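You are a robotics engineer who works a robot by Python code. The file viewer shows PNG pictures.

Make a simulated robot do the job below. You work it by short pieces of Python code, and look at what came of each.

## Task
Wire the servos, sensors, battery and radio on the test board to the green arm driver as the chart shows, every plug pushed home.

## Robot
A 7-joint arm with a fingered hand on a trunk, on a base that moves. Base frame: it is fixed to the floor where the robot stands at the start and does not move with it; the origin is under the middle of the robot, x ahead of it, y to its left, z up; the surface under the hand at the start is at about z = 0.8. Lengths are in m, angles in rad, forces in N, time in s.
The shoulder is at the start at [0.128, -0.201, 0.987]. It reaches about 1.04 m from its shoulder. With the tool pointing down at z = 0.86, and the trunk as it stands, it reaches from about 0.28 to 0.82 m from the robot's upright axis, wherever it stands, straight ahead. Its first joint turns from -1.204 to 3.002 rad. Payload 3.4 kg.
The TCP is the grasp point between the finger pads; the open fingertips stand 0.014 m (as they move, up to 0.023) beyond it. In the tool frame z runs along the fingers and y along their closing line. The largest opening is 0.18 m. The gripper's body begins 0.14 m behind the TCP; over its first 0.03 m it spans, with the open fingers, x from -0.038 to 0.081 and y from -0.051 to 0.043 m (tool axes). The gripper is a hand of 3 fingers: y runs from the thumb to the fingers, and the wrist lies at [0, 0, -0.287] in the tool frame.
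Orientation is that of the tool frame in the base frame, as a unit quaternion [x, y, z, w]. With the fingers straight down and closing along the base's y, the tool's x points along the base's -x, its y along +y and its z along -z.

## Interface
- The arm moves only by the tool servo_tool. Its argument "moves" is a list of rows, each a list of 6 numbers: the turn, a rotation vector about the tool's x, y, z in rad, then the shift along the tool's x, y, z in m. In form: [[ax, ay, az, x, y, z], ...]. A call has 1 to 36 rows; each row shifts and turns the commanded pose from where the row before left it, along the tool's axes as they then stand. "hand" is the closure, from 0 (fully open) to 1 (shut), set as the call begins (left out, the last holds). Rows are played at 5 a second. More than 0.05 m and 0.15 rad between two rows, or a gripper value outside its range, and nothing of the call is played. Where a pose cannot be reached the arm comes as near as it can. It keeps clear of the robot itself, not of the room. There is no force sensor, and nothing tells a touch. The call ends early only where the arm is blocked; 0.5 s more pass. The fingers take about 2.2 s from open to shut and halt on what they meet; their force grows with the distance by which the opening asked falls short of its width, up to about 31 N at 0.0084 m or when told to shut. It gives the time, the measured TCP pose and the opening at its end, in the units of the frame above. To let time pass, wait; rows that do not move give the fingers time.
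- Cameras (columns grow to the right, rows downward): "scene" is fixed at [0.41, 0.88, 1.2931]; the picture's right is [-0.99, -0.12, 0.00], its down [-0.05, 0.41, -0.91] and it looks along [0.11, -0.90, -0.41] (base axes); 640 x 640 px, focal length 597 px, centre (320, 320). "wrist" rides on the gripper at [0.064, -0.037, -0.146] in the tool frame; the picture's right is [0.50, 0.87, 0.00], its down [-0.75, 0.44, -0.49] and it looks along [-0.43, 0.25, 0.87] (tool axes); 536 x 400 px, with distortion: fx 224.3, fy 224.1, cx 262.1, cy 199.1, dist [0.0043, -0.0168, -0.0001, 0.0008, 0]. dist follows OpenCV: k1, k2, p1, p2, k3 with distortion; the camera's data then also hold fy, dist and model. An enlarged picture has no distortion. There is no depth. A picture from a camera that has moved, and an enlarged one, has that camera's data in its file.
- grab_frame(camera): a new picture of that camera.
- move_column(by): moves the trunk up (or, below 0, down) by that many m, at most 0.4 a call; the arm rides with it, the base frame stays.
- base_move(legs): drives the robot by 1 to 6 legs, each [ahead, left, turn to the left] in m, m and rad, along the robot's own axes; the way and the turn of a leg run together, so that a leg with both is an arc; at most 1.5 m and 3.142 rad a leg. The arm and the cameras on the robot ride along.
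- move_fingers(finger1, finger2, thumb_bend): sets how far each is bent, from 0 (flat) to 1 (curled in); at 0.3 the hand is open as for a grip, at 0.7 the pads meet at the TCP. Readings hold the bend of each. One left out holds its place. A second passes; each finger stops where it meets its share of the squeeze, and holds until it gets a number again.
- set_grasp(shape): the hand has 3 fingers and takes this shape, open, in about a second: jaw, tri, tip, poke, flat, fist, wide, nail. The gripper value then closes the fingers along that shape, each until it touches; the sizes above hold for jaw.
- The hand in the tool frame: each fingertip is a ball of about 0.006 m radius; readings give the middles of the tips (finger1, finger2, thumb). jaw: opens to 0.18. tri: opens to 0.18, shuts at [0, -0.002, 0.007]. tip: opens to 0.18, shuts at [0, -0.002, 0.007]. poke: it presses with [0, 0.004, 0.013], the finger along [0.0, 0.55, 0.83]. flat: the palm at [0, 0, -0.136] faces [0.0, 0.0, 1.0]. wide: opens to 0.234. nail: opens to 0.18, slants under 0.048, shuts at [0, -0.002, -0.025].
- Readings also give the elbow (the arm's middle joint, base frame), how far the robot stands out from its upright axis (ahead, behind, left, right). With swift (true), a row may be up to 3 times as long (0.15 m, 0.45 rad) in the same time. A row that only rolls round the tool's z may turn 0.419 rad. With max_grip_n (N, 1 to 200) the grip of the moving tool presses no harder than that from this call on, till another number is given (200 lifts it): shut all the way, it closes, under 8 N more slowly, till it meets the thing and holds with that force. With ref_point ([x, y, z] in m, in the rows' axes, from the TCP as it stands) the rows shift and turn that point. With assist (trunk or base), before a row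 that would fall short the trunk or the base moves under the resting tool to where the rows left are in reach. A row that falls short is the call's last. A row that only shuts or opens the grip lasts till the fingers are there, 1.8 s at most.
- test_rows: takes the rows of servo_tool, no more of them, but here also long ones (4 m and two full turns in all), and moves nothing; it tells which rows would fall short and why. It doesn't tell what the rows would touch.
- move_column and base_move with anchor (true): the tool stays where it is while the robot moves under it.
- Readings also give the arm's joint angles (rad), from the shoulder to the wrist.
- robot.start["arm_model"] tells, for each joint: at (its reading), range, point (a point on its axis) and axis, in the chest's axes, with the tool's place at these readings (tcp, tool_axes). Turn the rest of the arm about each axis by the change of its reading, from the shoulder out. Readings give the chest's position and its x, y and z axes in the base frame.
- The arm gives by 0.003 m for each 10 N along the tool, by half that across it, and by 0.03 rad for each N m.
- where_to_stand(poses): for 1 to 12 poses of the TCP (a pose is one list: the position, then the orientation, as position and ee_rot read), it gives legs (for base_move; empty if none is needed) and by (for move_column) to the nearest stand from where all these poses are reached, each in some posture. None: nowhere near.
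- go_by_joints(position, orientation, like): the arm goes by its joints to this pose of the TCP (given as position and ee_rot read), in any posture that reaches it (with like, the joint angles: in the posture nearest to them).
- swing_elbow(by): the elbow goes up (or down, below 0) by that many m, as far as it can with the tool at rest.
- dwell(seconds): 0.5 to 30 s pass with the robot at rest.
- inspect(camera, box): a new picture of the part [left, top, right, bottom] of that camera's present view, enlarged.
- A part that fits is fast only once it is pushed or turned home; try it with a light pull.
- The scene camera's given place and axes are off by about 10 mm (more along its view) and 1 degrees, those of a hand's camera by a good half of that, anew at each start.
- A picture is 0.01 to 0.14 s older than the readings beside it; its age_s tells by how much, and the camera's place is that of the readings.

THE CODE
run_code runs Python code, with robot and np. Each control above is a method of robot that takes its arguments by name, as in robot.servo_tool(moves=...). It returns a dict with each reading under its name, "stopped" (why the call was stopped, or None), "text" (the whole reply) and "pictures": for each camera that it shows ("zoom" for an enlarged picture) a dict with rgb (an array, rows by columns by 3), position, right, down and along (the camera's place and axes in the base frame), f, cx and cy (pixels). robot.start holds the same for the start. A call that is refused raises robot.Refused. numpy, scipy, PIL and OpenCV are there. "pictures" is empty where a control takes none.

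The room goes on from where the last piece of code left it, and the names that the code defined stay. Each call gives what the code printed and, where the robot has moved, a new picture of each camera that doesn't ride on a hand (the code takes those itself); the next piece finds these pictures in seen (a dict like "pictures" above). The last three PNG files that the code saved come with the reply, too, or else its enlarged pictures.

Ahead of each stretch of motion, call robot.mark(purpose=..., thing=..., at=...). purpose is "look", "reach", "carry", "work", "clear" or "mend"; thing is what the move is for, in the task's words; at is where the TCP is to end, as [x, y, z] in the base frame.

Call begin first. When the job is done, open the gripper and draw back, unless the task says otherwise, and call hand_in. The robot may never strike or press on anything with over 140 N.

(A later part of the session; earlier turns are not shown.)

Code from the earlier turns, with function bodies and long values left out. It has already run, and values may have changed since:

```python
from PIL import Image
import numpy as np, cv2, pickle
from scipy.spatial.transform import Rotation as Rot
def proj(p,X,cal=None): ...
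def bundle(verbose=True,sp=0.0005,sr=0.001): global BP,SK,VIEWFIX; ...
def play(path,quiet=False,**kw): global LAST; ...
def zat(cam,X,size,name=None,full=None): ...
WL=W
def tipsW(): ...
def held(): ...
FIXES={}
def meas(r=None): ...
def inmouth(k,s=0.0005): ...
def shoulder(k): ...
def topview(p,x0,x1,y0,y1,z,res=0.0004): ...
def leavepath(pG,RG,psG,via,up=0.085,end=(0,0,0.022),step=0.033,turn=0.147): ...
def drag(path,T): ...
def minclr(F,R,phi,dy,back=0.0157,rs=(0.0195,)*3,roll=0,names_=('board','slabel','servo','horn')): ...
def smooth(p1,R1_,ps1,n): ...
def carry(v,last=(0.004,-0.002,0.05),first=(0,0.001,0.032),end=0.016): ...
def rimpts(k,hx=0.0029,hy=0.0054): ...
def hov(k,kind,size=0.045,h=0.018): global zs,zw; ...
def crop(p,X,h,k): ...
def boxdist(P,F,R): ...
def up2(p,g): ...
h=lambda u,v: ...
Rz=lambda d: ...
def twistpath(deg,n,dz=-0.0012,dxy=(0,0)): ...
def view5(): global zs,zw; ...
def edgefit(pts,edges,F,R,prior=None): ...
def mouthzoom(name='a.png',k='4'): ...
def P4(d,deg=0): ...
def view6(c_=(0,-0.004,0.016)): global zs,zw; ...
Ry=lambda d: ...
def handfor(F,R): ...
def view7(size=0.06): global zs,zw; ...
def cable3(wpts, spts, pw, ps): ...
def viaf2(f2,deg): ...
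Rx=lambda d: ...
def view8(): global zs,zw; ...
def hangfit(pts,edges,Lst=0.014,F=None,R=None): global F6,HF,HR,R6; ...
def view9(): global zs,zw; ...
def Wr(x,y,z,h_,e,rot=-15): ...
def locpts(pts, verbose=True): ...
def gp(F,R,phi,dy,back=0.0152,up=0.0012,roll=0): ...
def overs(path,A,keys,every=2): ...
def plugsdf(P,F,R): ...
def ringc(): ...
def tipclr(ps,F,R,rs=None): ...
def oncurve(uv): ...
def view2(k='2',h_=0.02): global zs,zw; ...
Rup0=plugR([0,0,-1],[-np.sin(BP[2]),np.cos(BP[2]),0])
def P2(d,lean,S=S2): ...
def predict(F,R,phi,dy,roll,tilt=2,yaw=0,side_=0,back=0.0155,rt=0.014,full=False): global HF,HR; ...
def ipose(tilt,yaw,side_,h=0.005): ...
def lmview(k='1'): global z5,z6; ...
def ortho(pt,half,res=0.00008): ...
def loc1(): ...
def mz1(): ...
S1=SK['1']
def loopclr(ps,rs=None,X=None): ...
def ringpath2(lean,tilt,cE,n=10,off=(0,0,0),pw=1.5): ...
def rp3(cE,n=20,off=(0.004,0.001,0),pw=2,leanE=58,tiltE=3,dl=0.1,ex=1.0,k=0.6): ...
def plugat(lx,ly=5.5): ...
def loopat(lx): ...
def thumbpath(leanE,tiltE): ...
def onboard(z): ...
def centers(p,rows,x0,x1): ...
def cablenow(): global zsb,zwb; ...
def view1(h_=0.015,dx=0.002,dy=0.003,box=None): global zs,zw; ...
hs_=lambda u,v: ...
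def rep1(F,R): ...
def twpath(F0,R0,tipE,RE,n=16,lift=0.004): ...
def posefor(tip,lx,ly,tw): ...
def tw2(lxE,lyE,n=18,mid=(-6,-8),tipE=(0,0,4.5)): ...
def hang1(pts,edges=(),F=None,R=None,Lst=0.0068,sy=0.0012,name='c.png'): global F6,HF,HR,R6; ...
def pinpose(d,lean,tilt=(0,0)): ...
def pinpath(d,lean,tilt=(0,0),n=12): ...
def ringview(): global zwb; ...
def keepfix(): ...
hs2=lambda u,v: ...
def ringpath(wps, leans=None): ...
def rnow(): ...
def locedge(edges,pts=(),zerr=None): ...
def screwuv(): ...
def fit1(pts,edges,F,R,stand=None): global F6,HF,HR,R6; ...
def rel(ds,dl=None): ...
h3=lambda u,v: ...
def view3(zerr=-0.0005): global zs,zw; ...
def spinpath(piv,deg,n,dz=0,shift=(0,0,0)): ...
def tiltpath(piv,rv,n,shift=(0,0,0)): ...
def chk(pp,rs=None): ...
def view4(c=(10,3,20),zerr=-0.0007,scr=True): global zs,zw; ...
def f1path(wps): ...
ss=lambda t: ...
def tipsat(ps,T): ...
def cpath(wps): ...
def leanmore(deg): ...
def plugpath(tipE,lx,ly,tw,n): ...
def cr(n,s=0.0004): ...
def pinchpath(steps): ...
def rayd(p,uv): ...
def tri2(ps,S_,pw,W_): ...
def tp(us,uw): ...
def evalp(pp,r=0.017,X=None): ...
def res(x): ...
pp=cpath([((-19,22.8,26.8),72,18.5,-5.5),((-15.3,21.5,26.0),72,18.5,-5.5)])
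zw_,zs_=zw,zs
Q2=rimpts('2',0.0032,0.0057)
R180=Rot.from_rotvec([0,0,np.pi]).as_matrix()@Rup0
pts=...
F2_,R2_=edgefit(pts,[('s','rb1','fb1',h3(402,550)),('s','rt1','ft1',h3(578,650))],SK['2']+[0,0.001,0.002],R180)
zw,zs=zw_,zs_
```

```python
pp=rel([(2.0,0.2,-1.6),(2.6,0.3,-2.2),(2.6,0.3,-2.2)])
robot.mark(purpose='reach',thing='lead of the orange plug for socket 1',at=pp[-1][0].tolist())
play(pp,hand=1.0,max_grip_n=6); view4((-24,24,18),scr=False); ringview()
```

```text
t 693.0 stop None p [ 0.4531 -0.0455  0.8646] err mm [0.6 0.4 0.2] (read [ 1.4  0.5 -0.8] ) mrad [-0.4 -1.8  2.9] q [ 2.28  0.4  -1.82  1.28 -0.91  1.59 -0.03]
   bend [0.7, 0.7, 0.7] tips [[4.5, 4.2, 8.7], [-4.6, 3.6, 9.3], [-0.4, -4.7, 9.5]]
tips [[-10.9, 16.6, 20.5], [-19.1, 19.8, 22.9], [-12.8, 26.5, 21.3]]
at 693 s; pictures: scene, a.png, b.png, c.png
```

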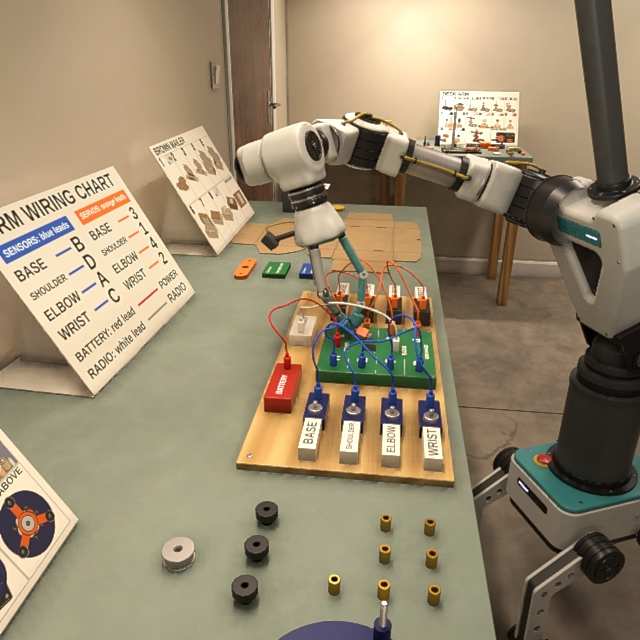

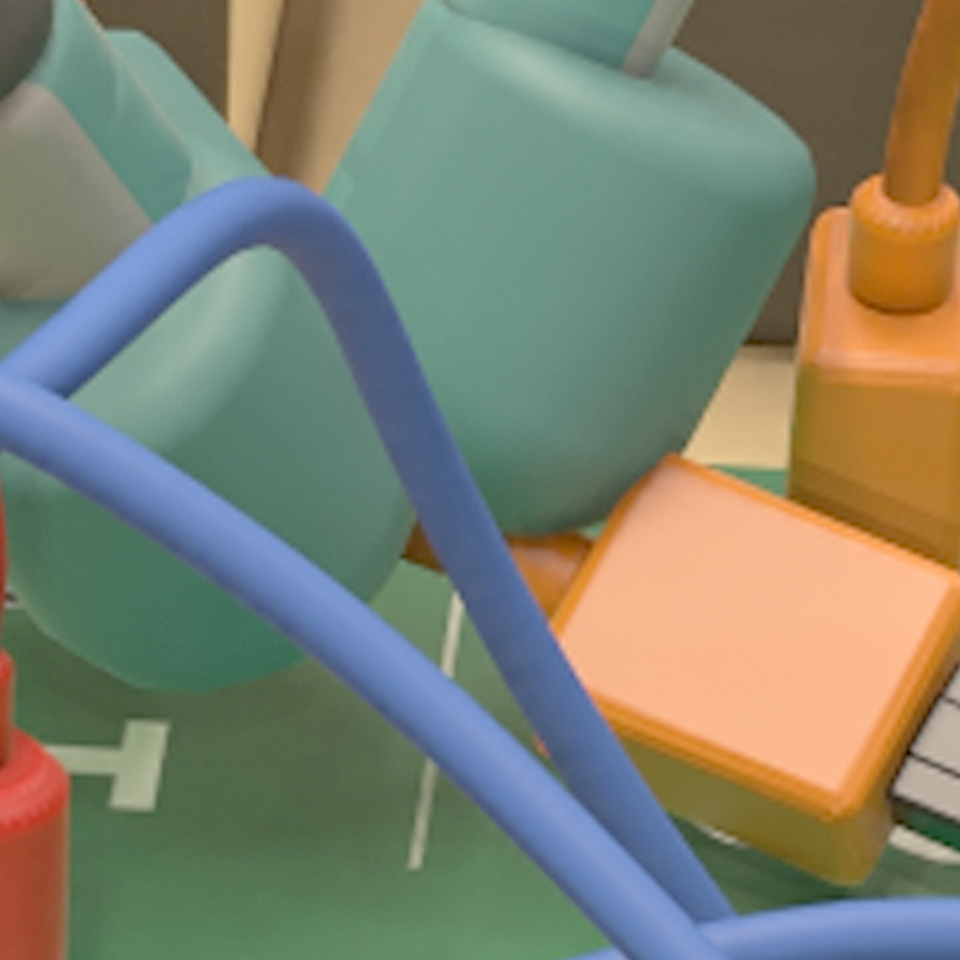

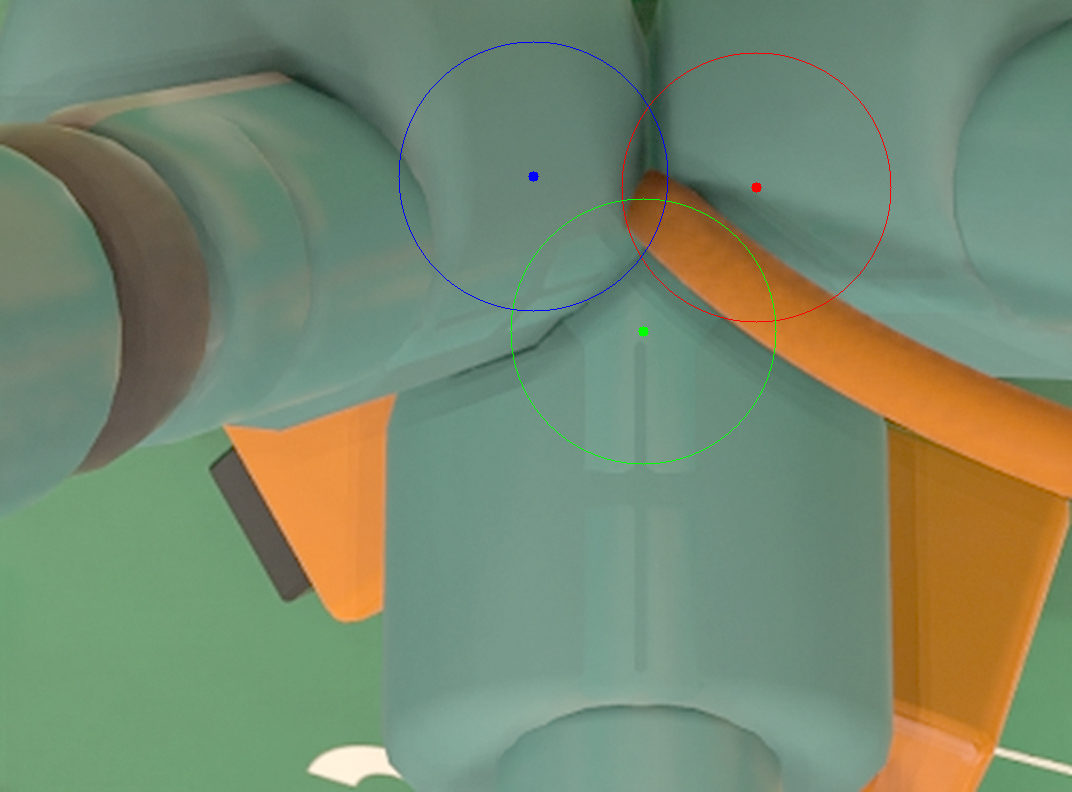

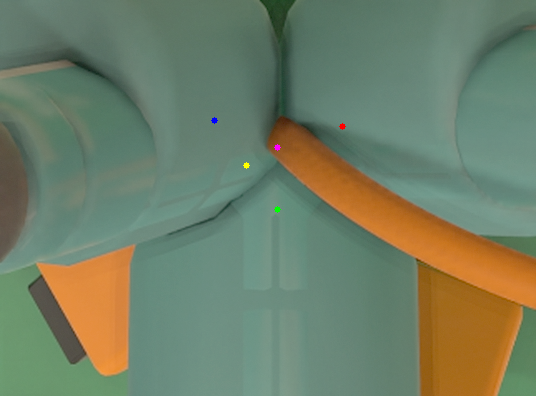

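```python
W=[((-12,20.5,28),72,18,-5),((-9,19,36),73,15.5,-4.5),((-4,16,45),74.5,12,-3.5),((2,12,53),76,8,-2.5),((8,8,58),77.5,4,-1),((13,4,60.5),79,1,0),((16,2,61.5),80,0,0)]
pp=cpath(W); chk(pp)
robot.mark(purpose='carry',thing='orange plug to socket 1',at=pp[-1][0].tolist())
play(pp); view4((4,8,26),scr=False)
```

```text
0.079 every row is in reach {'lead red': (5.7, 'f2.1', 0), 'lead white': (-6.4, 'f2.1', 5)}
t 694.9 stop None p [ 0.4796 -0.0626  0.9017] err mm [ 0.2  2.3 -1. ] (read [ 0.4  2.2 -1.1] ) mrad [-1.9 -5.4 -5.3] q [ 2.45  0.37 -1.83  1.37 -1.11  1.61 -0.06]
   bend [0.7, 0.7, 0.7] tips [[4.5, 4.2, 8.7], [-3.7, 2.6, 8.7], [-0.4, -4.7, 9.5]]
tips [[19.4, -1.1, 58.6], [11.6, 2.0, 58.5], [16.1, 8.6, 57.7]]
at 695 s; pictures: scene, a.png, b.png, c.png
```

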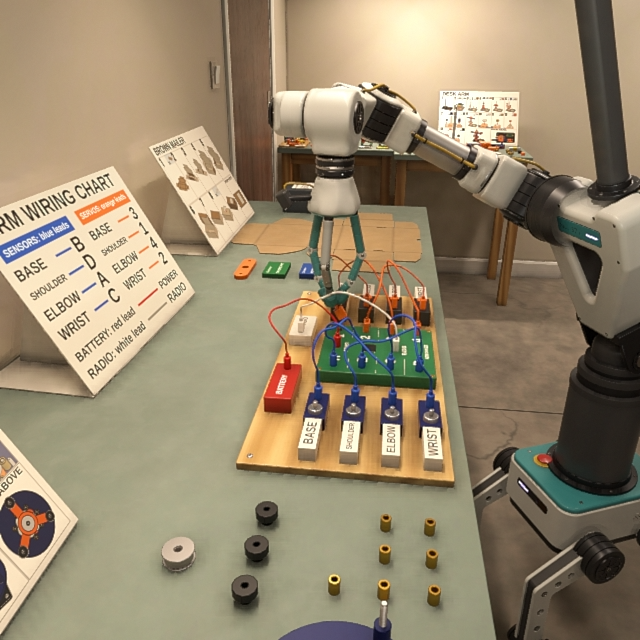

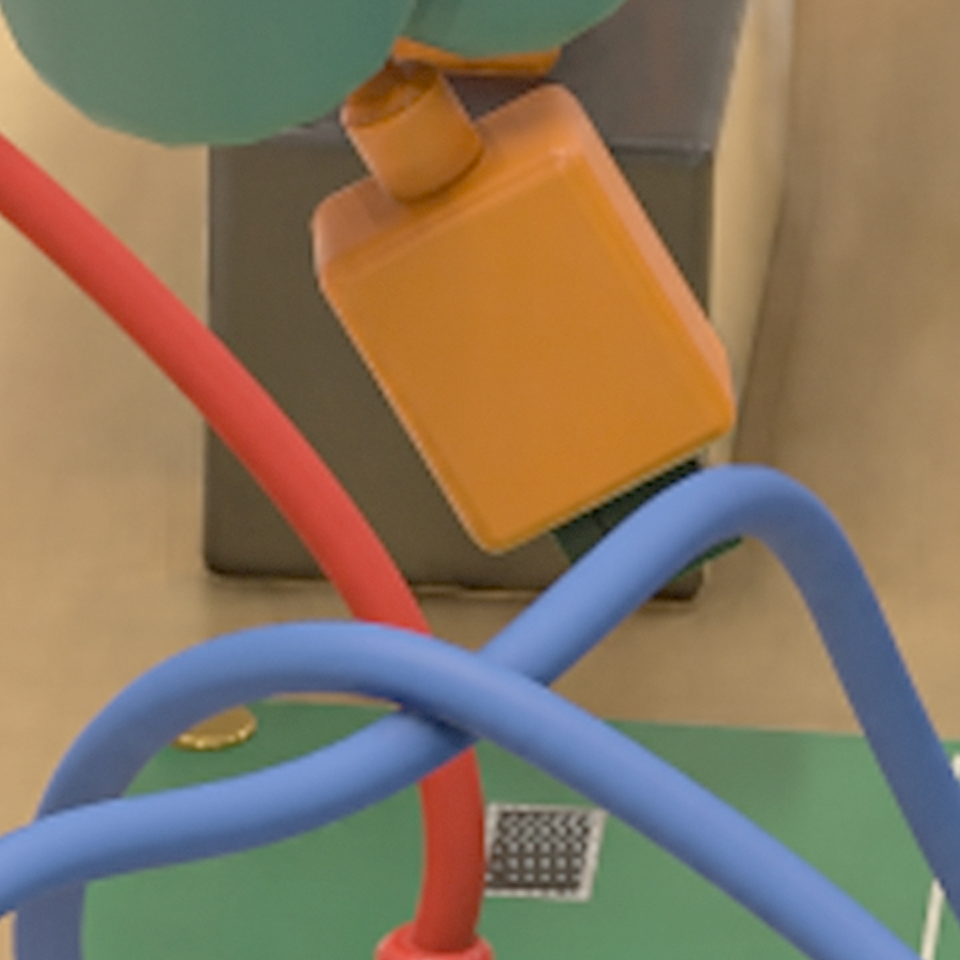

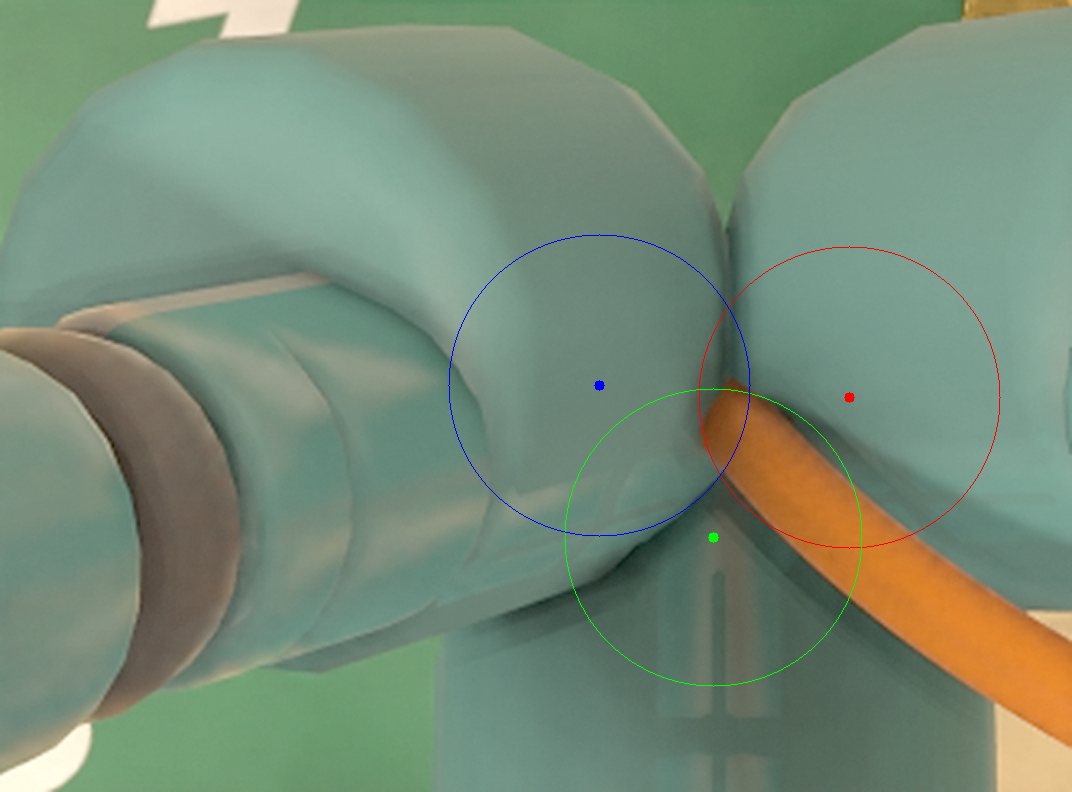

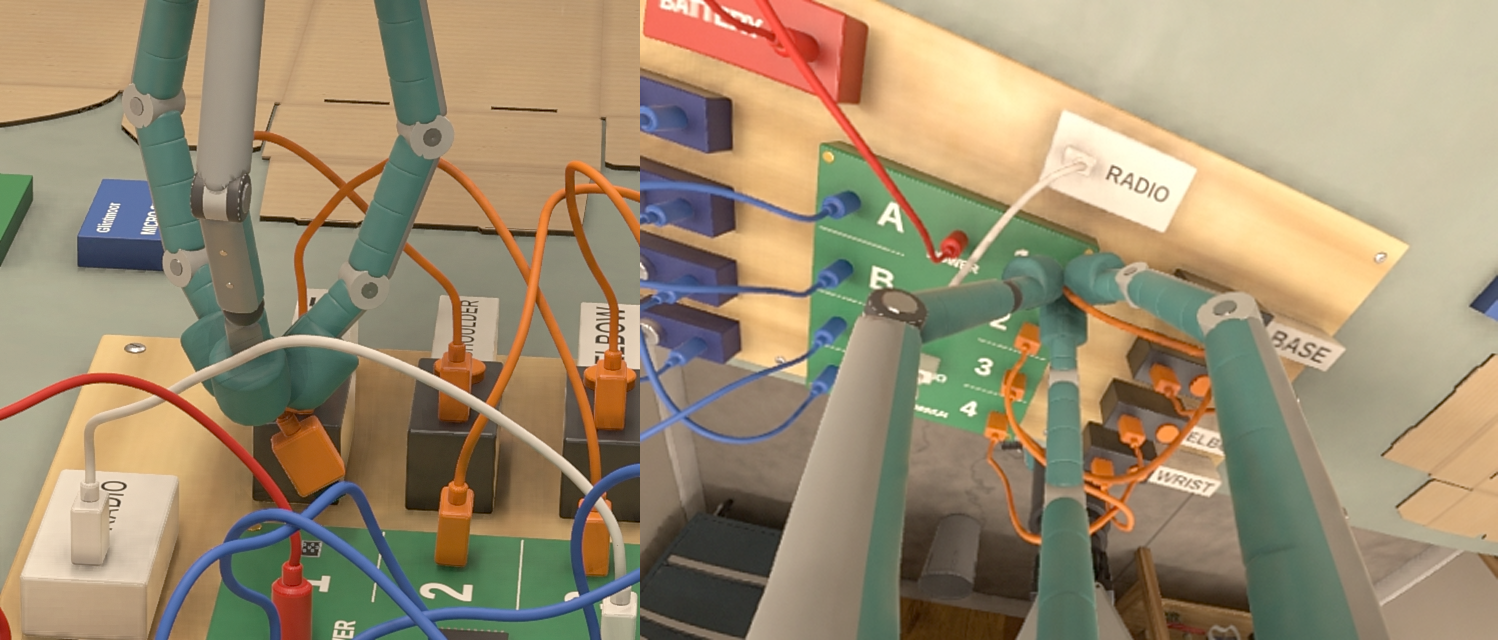

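```python
pts=[('s',cr('rt1'),h3(326,285)),('s',cr('rt2'),h3(560,157)),('s',cr('ft1'),h3(495,547)),('s',cr('ft2'),h3(729,424)),('s',cr('rb2'),h3(560,92)),('s',cr('rb1'),h3(319,214)),('s',cr('fb2'),h3(724,360)),('s',[0,0,-0.026],h3(393,92))]
rc=tipsW().mean(0); print(np.round((rc-S1)*1e3,1))
F0=S1+np.array([-3,4,22])*1e-3; R0=Rot.from_rotvec(np.radians([0,28,0])).as_matrix()@Rot.from_rotvec([0,0,np.radians(105)]).as_matrix()@Rup0
F6,R6=edgefit(pts,[],F0,R0,prior=lambda F,R:[((F-0.040*R[:,2])[1]-rc[1]-0.001)/0.001]); rep1(F6,R6); P,Rt=meas(); HF=Rt.T@(F6-P); HR=Rt.T@R6; print('ring in plug',np.round((rc-F6)@R6*1e3,1))
```

```text
[15.7  3.2 58.3]
res [ 0.1 -0.3  0.2  0.1 -0.  -0.2  0.  -0.  -0.1  0.2  0.2  0.2 -0.1  0.  -0.6 -0.1 -0. ]
front [-3.7  0.2 23.8] tongue [-7.4 -0.6 17.3] top leans [29.7  5.8] twist 95.9 boot [ 9.2  2.8 46.2]
  corners [[-3.3, -2.2, 15.1], [-3.7, 1.7, 14.9], [-11.1, -2.9, 19.7], [-11.5, 1.1, 19.4]]
ring in plug [  0.5  -1.  -39.7]
at 695 s; pictures: a.png
```

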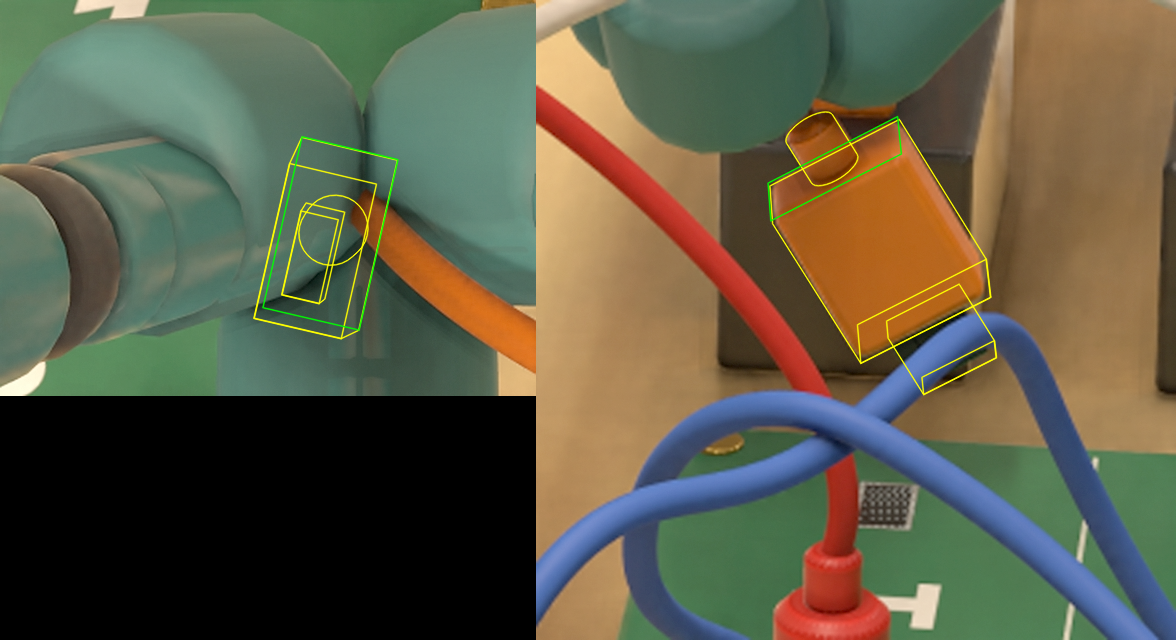

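```python
pp=rel([(1.5,0,-2.5),(3.8,0,-7.5),(4.9,0,-12.5),(5.0,0,-15.5),(5.0,0,-17.0)]); chk(pp)
robot.mark(purpose='carry',thing='orange plug to socket 1',at=pp[-1][0].tolist())
play(pp); view4((6,2,16),scr=False); rep1(*held())
```

```text
0.0 every row is in reach {'lead white': (-7.6, 'f2.1', 1)}
t 696.3 stop None p [ 0.4865 -0.0646  0.8854] err mm [ 2.1  0.3 -0.2] (read [ 2.3  0.6 -0.4] ) mrad [-2.8 -4.8 -5.8] q [ 2.43  0.38 -1.84  1.37 -1.13  1.59 -0.06]
   bend [0.7, 0.7, 0.7] tips [[4.5, 4.2, 8.7], [-3.7, 2.6, 8.7], [-0.4, -4.7, 9.5]]
tips [[26.2, -3.1, 42.4], [18.5, -0.0, 42.3], [23.0, 6.6, 41.5]]
front [ 3.2 -1.8  7.5] tongue [-0.5 -2.6  1.1] top leans [29.7  5.9] twist 95.9 boot [16.1  0.8 30. ]
  corners [[3.6, -4.3, -1.1], [3.1, -0.3, -1.3], [-4.2, -4.9, 3.4], [-4.6, -0.9, 3.2]]
at 696 s; pictures: scene, a.png, b.png, c.png
```

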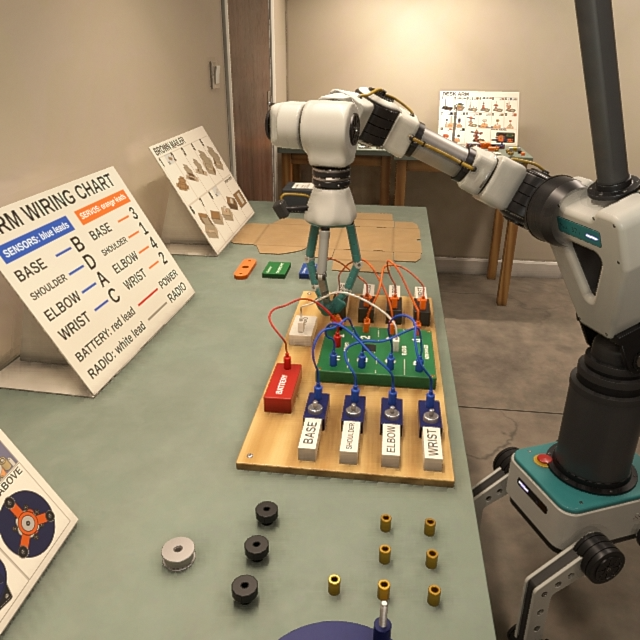

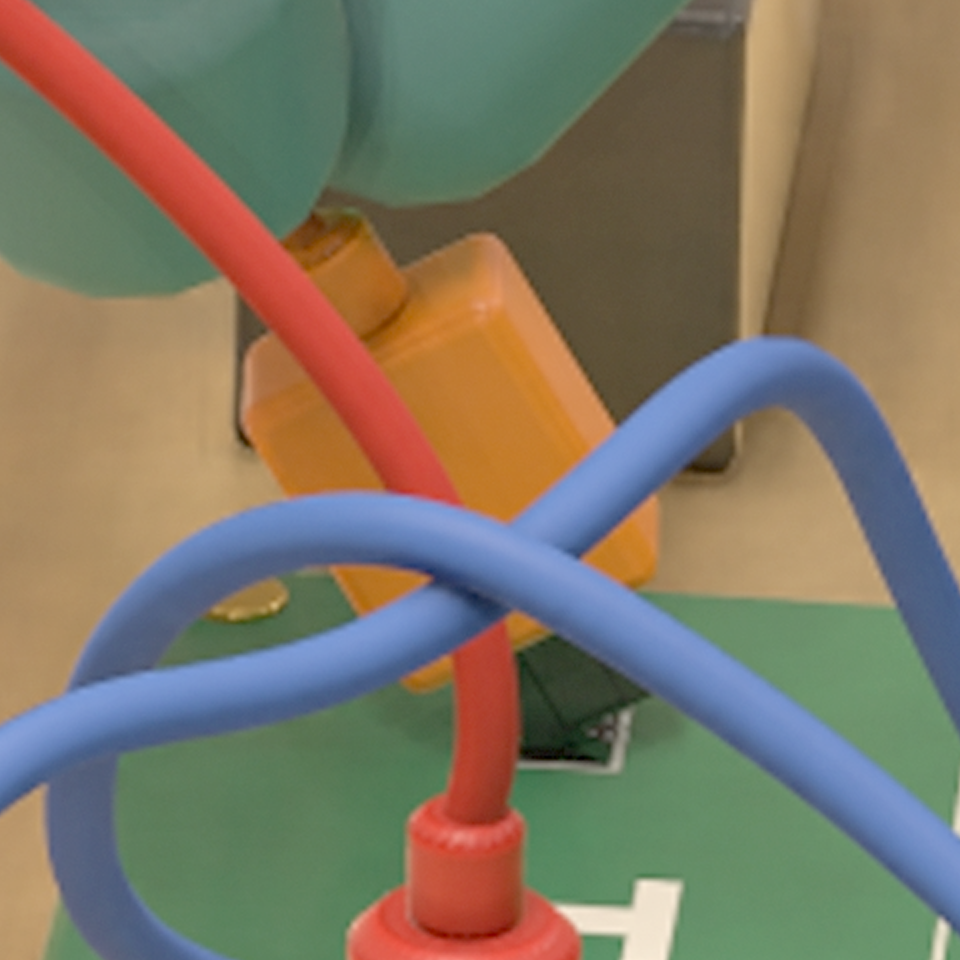

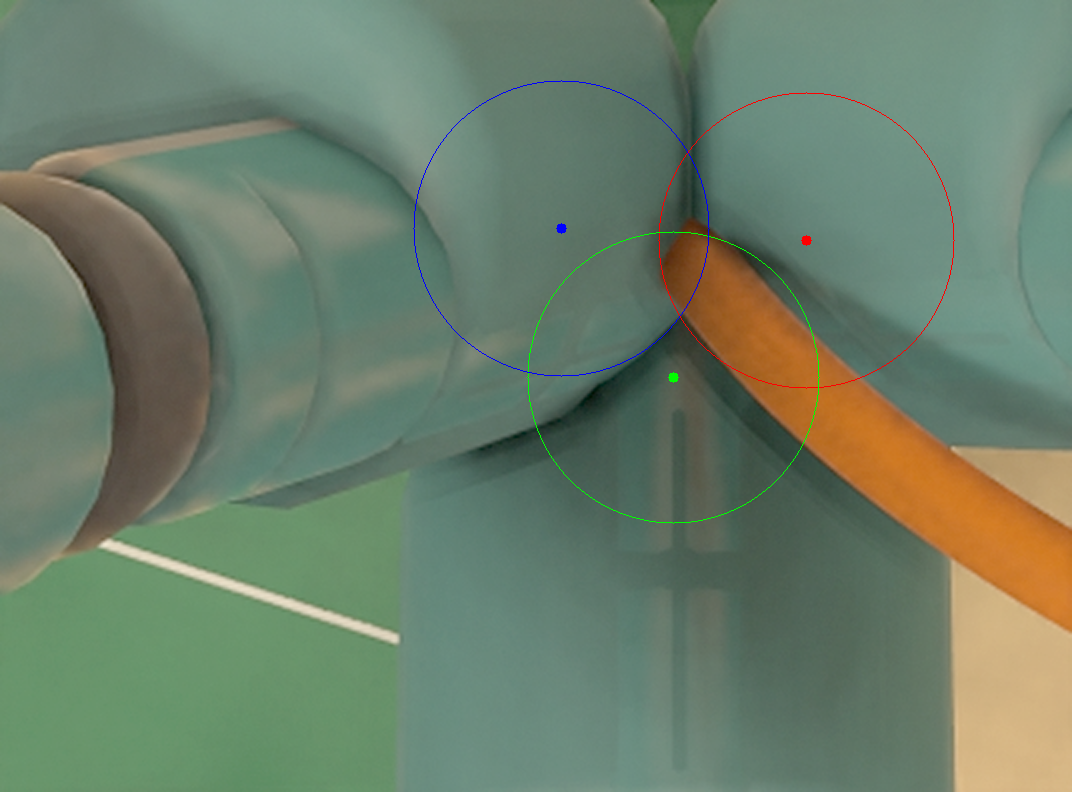

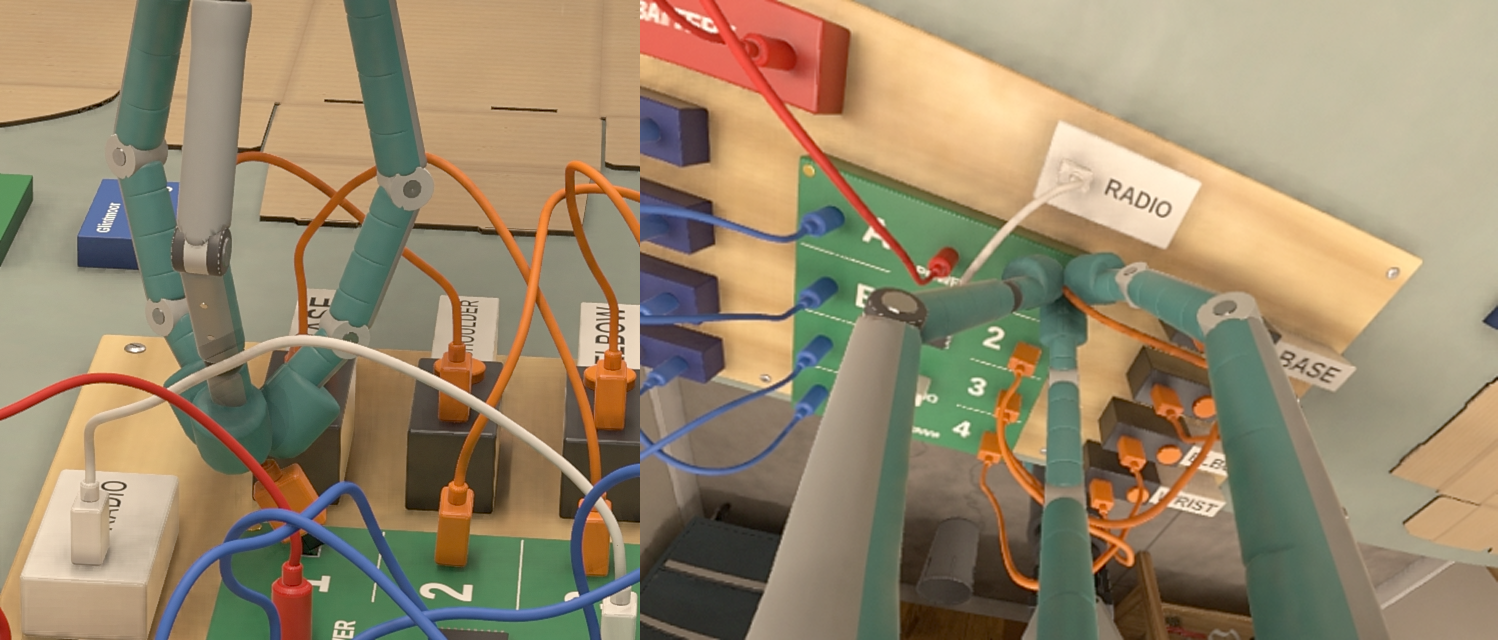

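```python
P,Rt=meas(); c=(P+Rt@[0,0,0.007]-S1)*1e3; print(np.round(c,1))
pp=cpath([(c+[-3,0,-3.5],79,0,0),(c+[-7,0,-7.5],77.5,0,0),(c+[-9.5,0,-10],76,0,0)]); chk(pp,(0.017,)*3)
robot.mark(purpose='reach',thing='orange plug for socket 1',at=pp[-1][0].tolist())
play(pp,hand=0.89,max_grip_n=12); view4((8,1,18),scr=False)
```

```text
[22.6  1.9 44. ]
0.026 every row is in reach {'lead red': (10.4, 'f2.1', 2), 'lead white': (9.3, 'f2.1', 0), 'lead o1': (3.6, 'f1.2', 2), 'lead o4': (10.8, 'f1.1', 2)}
t 697.4 stop None p [ 0.4761 -0.0655  0.876 ] err mm [ 1.2 -0.6  0.3] (read [ 2.4  1.1 -0.2] ) mrad [-1.8  0.6  0.5] q [ 2.46  0.38 -1.88  1.42 -1.09  1.55  0.02]
   bend [0.65, 0.66, 0.65] tips [[14.0, 8.9, 7.3], [-14.3, 8.5, 6.6], [0.7, -17.3, 7.1]]
tips [[23.5, -11.0, 34.3], [-3.8, -3.8, 35.0], [17.0, 17.6, 34.4]]
at 697 s; pictures: scene, a.png, b.png, c.png
```

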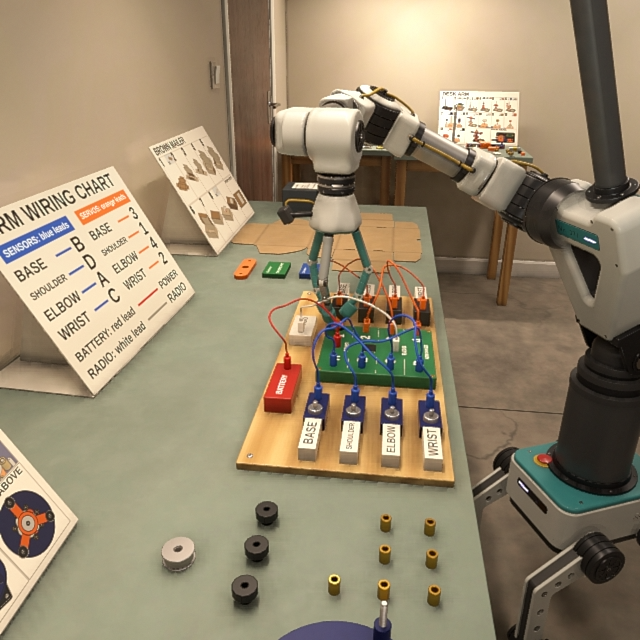

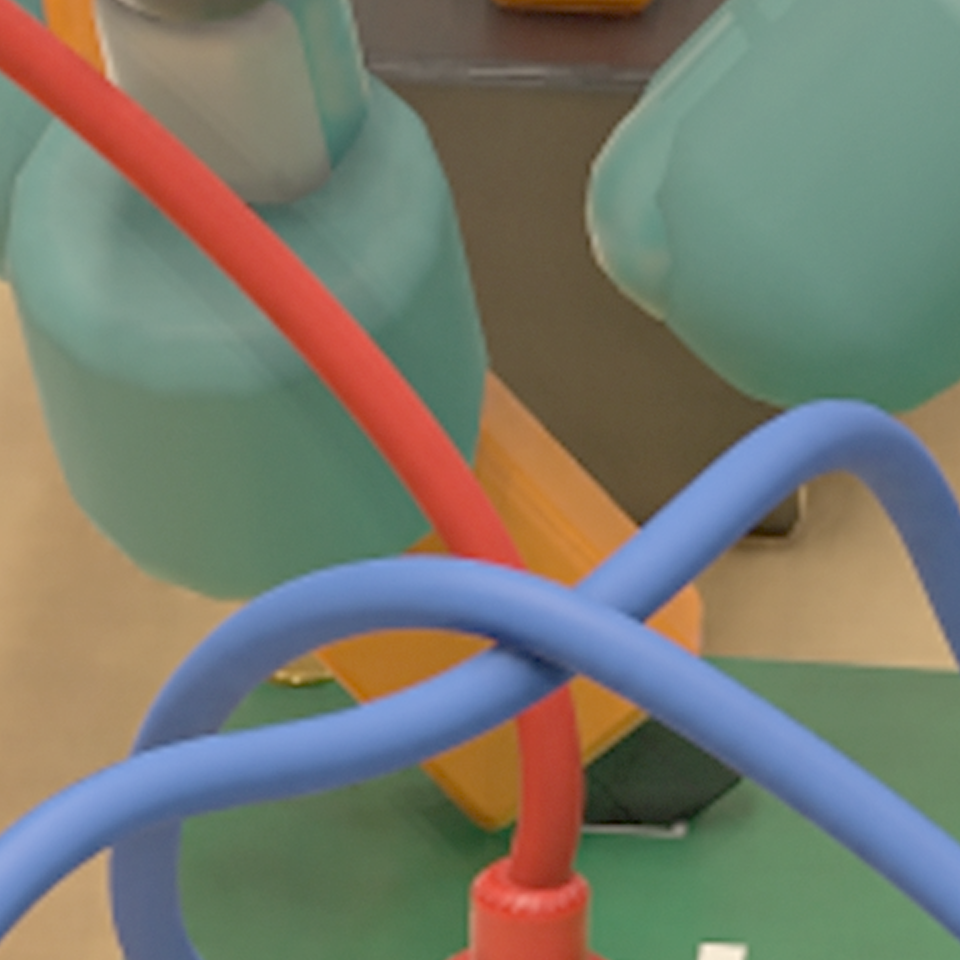

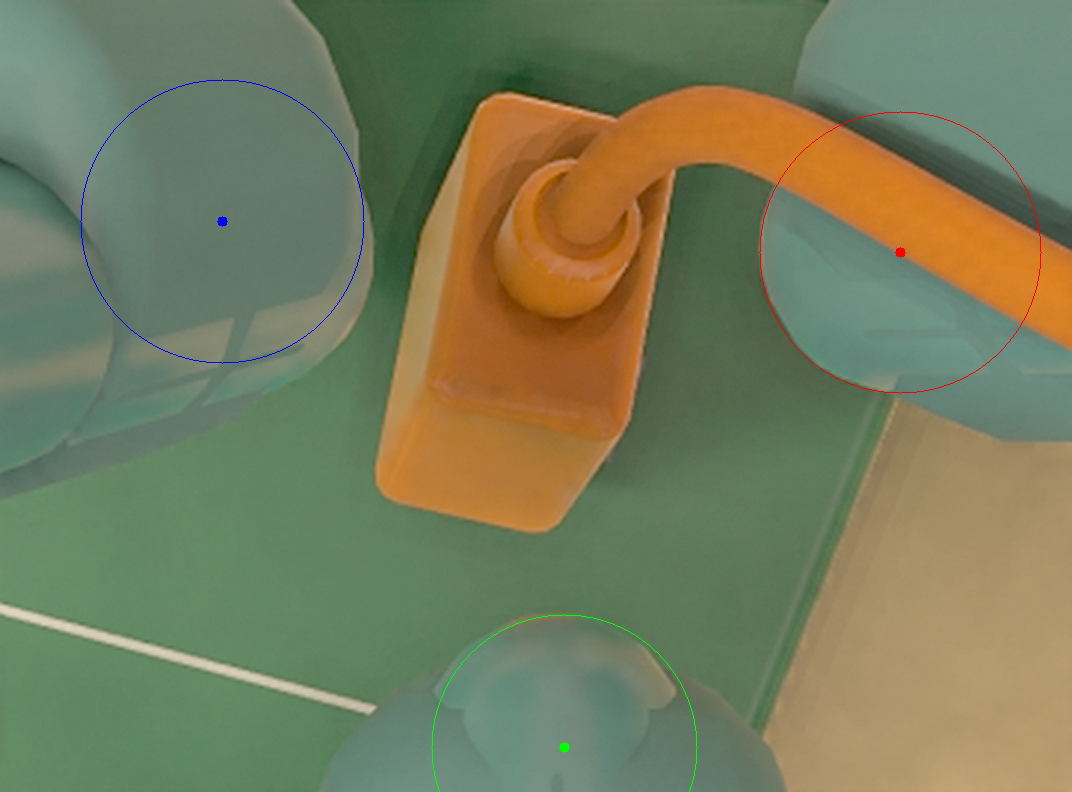

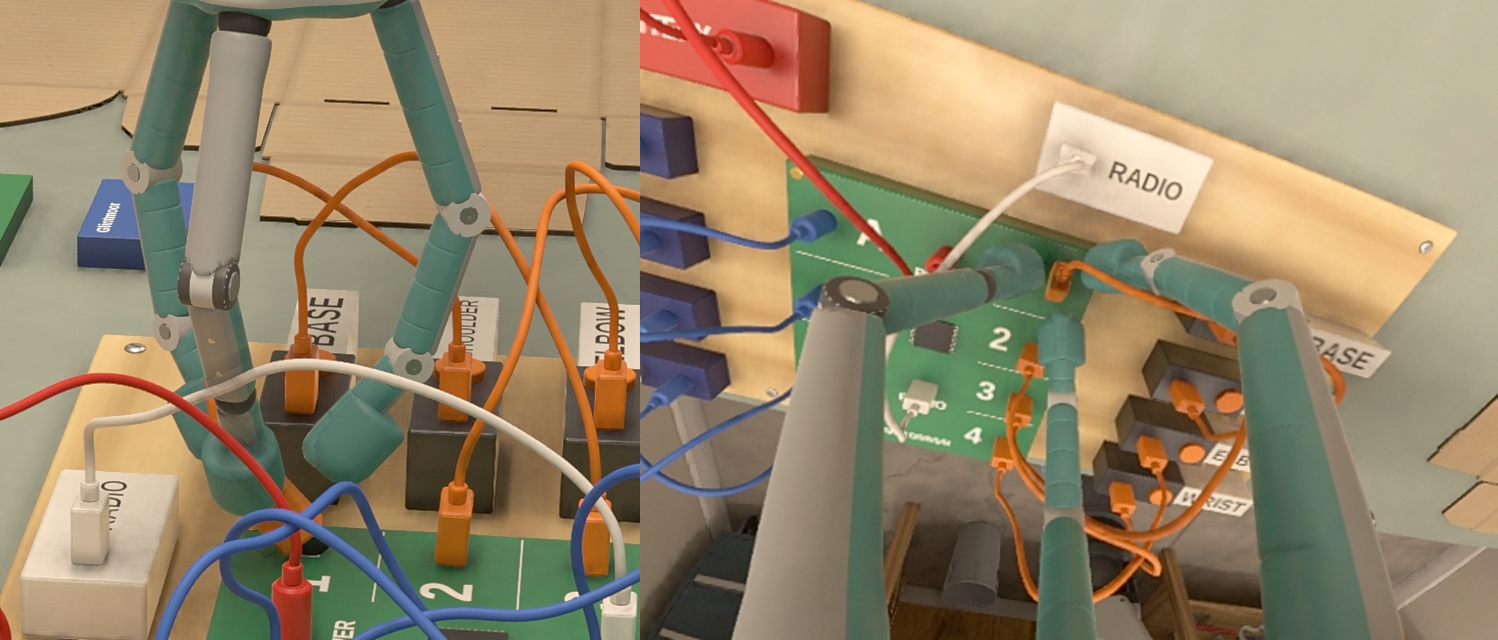

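```python
pts=[('w',cr('rt1'),h(490,97)),('w',cr('rt2'),h(432,385)),('w',cr('rb2'),h(622,433)),('w',cr('ft2'),h(381,492)),('w',cr('fb2'),h(548,529)),('w',[0,0,-0.0255],h(585,213)),
     ('s',cr('ft1'),h3(492,826)),('s',cr('fb2'),h3(698,595))]
F0=S1+np.array([2,3,6])*1e-3; R0=Rot.from_rotvec(np.radians([0,44,0])).as_matrix()@Rot.from_rotvec([0,0,np.radians(92)]).as_matrix()@Rup0
fit1(pts,[('w','rb1','rb2',h(665,230)),('w','rt1','rb1',h(570,105)),('w','ft1','ft2',h(410,290)),('s','rb2','fb2',h3(560,445)),('s','rt1','ft1',h3(345,685)),('s','ft1','ft2',h3(610,742))],F0,R0)
print(np.round(R6,2))
```

```text
res [ 0.3 -0.1  1.4  0.1 -0.4 -1.   0.7 -0.7 -0.6 -1.4 -0.2  0.1  0.7 -0.9  0.7  0.4 -1.   0.4  0.1  1.   1.5  0. ]
front [1.  1.7 5.2] tongue [-4.   1.8 -0.5] top leans [40.9 -0.5] twist 98.0 boot [18.   1.5 24.8]
  corners [[-0.4, 0.2, -3.6], [-0.7, 4.1, -3.3], [-7.2, -0.6, 2.3], [-7.5, 3.4, 2.6]]
tips in plug [[3.1, -12.2, -36.9], [23.5, -3.3, -19.4], [5.6, 16.7, -32.5]] ringc in plug [ 10.7   0.9 -29.6]
[[-0.75 -0.06 -0.66]
 [-0.09  1.    0.01]
 [ 0.65  0.06 -0.76]]
at 697 s; pictures: a.png
```

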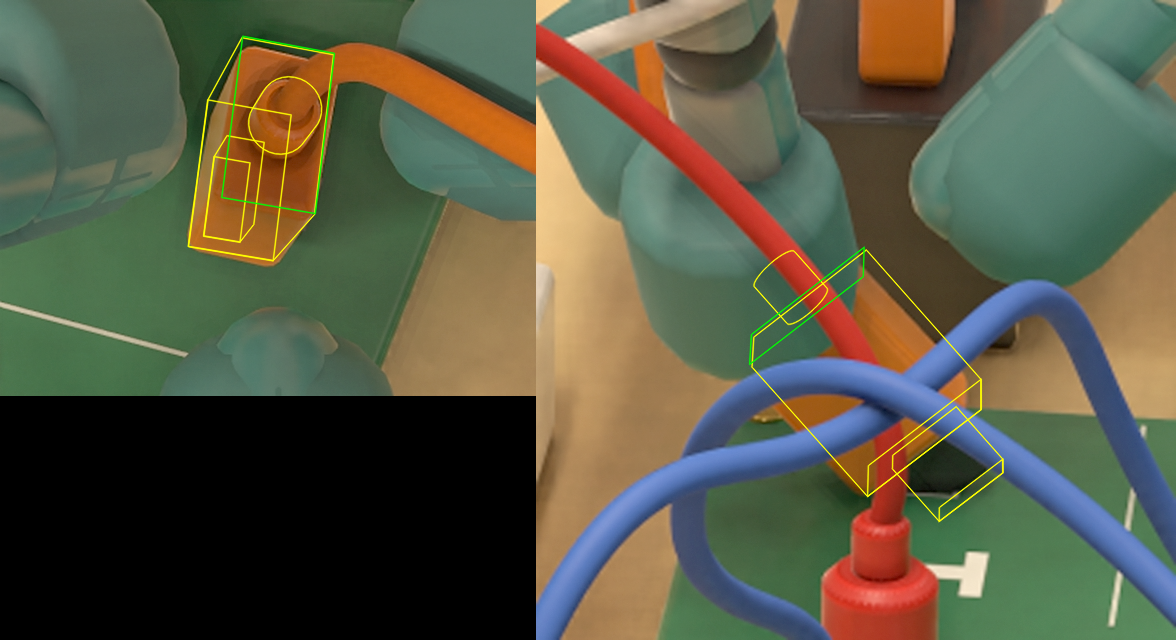

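```python
try: locedge([],[screwuv()],zerr=0.0)
except Exception as e: print(e)
G=(F6-0.0148*R6[:,2]-S1)*1e3; print(np.round(G,1)); P,Rt=meas(); c=(P+Rt@[0,0,0.007]-S1)*1e3; print(np.round(c,1))
E=G-5.3*np.array([0.973,0.1,-0.208])
pp=cpath([(c+(E-c)*s,76-10*s,12*s,0) for s in (0.1,0.3,0.55,0.78,0.94,1)]); evalp(pp); chk(pp)
```

```text
screw px [221. 337.] [263. 194.] [16.  38.3]
fix [ 2.1 -7.5 -4.1 10.2  2.8 -0.6] [ 0.05 -0.21 -0.2 ] true err [11.6 -0.3 -0.5]
[10.7  1.6 16.3]
[22.5  1.3 33.7]
lead [np.float64(28.7), np.float64(20.7), np.float64(28.7)] f1 seg 8 [26. 10. -7.] plug [np.float64(16.4), np.float64(2.0), np.float64(13.6)] tips [[33.0, -11.0, 32.0], [4.0, -3.0, 32.0], [25.0, 18.0, 32.0]]
lead [np.float64(26.7), np.float64(22.9), np.float64(27.4)] f1 seg 9 [25.  9. -5.] plug [np.float64(11.8), np.float64(2.4), np.float64(10.0)] tips [[29.0, -11.0, 28.0], [1.0, -3.0, 30.0], [22.0, 17.0, 29.0]]
lead [np.float64(24.8), np.float64(25.0), np.float64(26.1)] f1 seg 10 [23.  7. -4.] plug [np.float64(6.7), np.float64(3.5), np.float64(6.3)] tips [[24.0, -12.0, 24.0], [-4.0, -2.0, 27.0], [19.0, 17.0, 24.0]]
lead [np.float64(23.2), np.float64(26.3), np.float64(25.5)] f1 seg 10 [21.  6. -9.] plug [np.float64(3.9), np.float64(4.5), np.float64(4.5)] tips [[20.0, -12.0, 19.0], [-7.0, -1.0, 24.0], [15.0, 17.0, 20.0]]
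lead [np.float64(22.3), np.float64(27.3), np.float64(25.1)] f1 seg 11 [21.  4. -6.] plug [np.float64(3.7), np.float64(5.2), np.float64(4.2)] tips [[16.0, -13.0, 16.0], [-10.0, -1.0, 22.0], [13.0, 17.0, 17.0]]
lead [np.float64(22.0), np.float64(27.6), np.float64(25.0)] f1 seg 11 [20.  4. -8.] plug [np.float64(3.9), np.float64(5.4), np.float64(4.1)] tips [[15.0, -13.0, 15.0], [-11.0, -1.0, 21.0], [12.0, 17.0, 16.0]]
0.068 every row is in reach {'lead red': (4.3, 'f2.2', 5), 'lead white': (11.3, 'f2.1', 0), 'lead o1': (4.1, 'f1.2', 0), 'lead o4': (-0.7, 'f1.1', 5), 'plug 2': (6.8, 'f1.0', 5), 'driver': (9.8, 'f0.0', 5)}
at 697 s; pictures: scene, 5254_zoom.png
```

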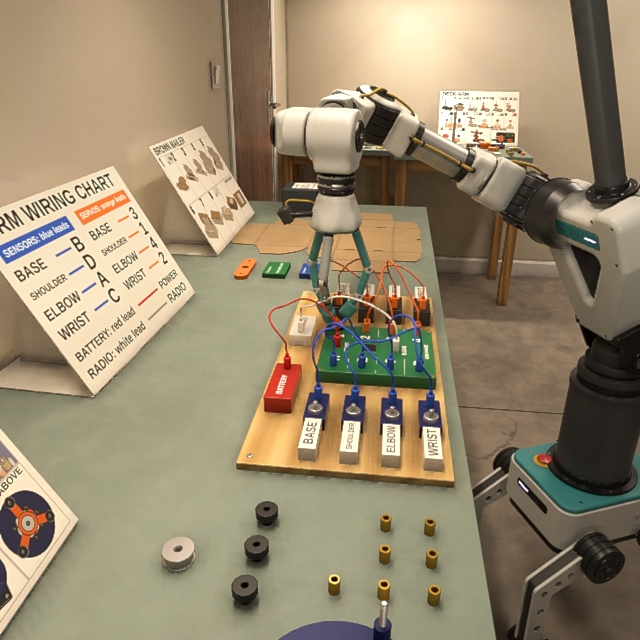

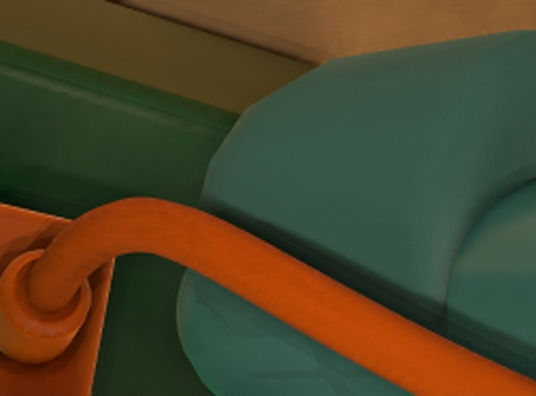

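```python
FIXES.pop(tuple(np.round(WL['position'],4)),None)
P,Rt=meas(); c=(P+Rt@[0,0,0.007]-S1)*1e3; print(np.round(c,1)); assert abs(c[0]-12.5)<1.5
pp=cpath([(c+(E-c)*s,76-10*s,12*s,0) for s in (0.1,0.3,0.55,0.78,0.94,1)]); chk(pp)
robot.mark(purpose='reach',thing='orange plug for socket 1',at=pp[-1][0].tolist())
play(pp); view4((8,1,14),scr=False)
```

```text
[12.1  1.  34.6]
0.068 every row is in reach {'lead red': (6.4, 'f2.2', 4), 'lead white': (11.5, 'f2.1', 0), 'lead o1': (4.4, 'f1.2', 0), 'lead o4': (9.4, 'f1.1', 5), 'driver': (9.0, 'f0.0', 5)}
t 699.0 stop None p [ 0.4709 -0.0628  0.8576] err mm [ 1.2  2.1 -0.8] (read [ 2.7 -0.1  0.5] ) mrad [-0.4 -4.5 -2.5] q [ 2.37  0.38 -1.89  1.3  -0.96  1.61  0.09]
   bend [0.66, 0.66, 0.65] tips [[14.0, 8.9, 7.3], [-14.3, 8.5, 6.6], [0.7, -17.3, 7.1]]
tips [[14.4, -10.1, 14.2], [-10.6, 1.9, 20.1], [13.0, 19.3, 14.7]]
at 699 s; pictures: scene, a.png, b.png, c.png
```

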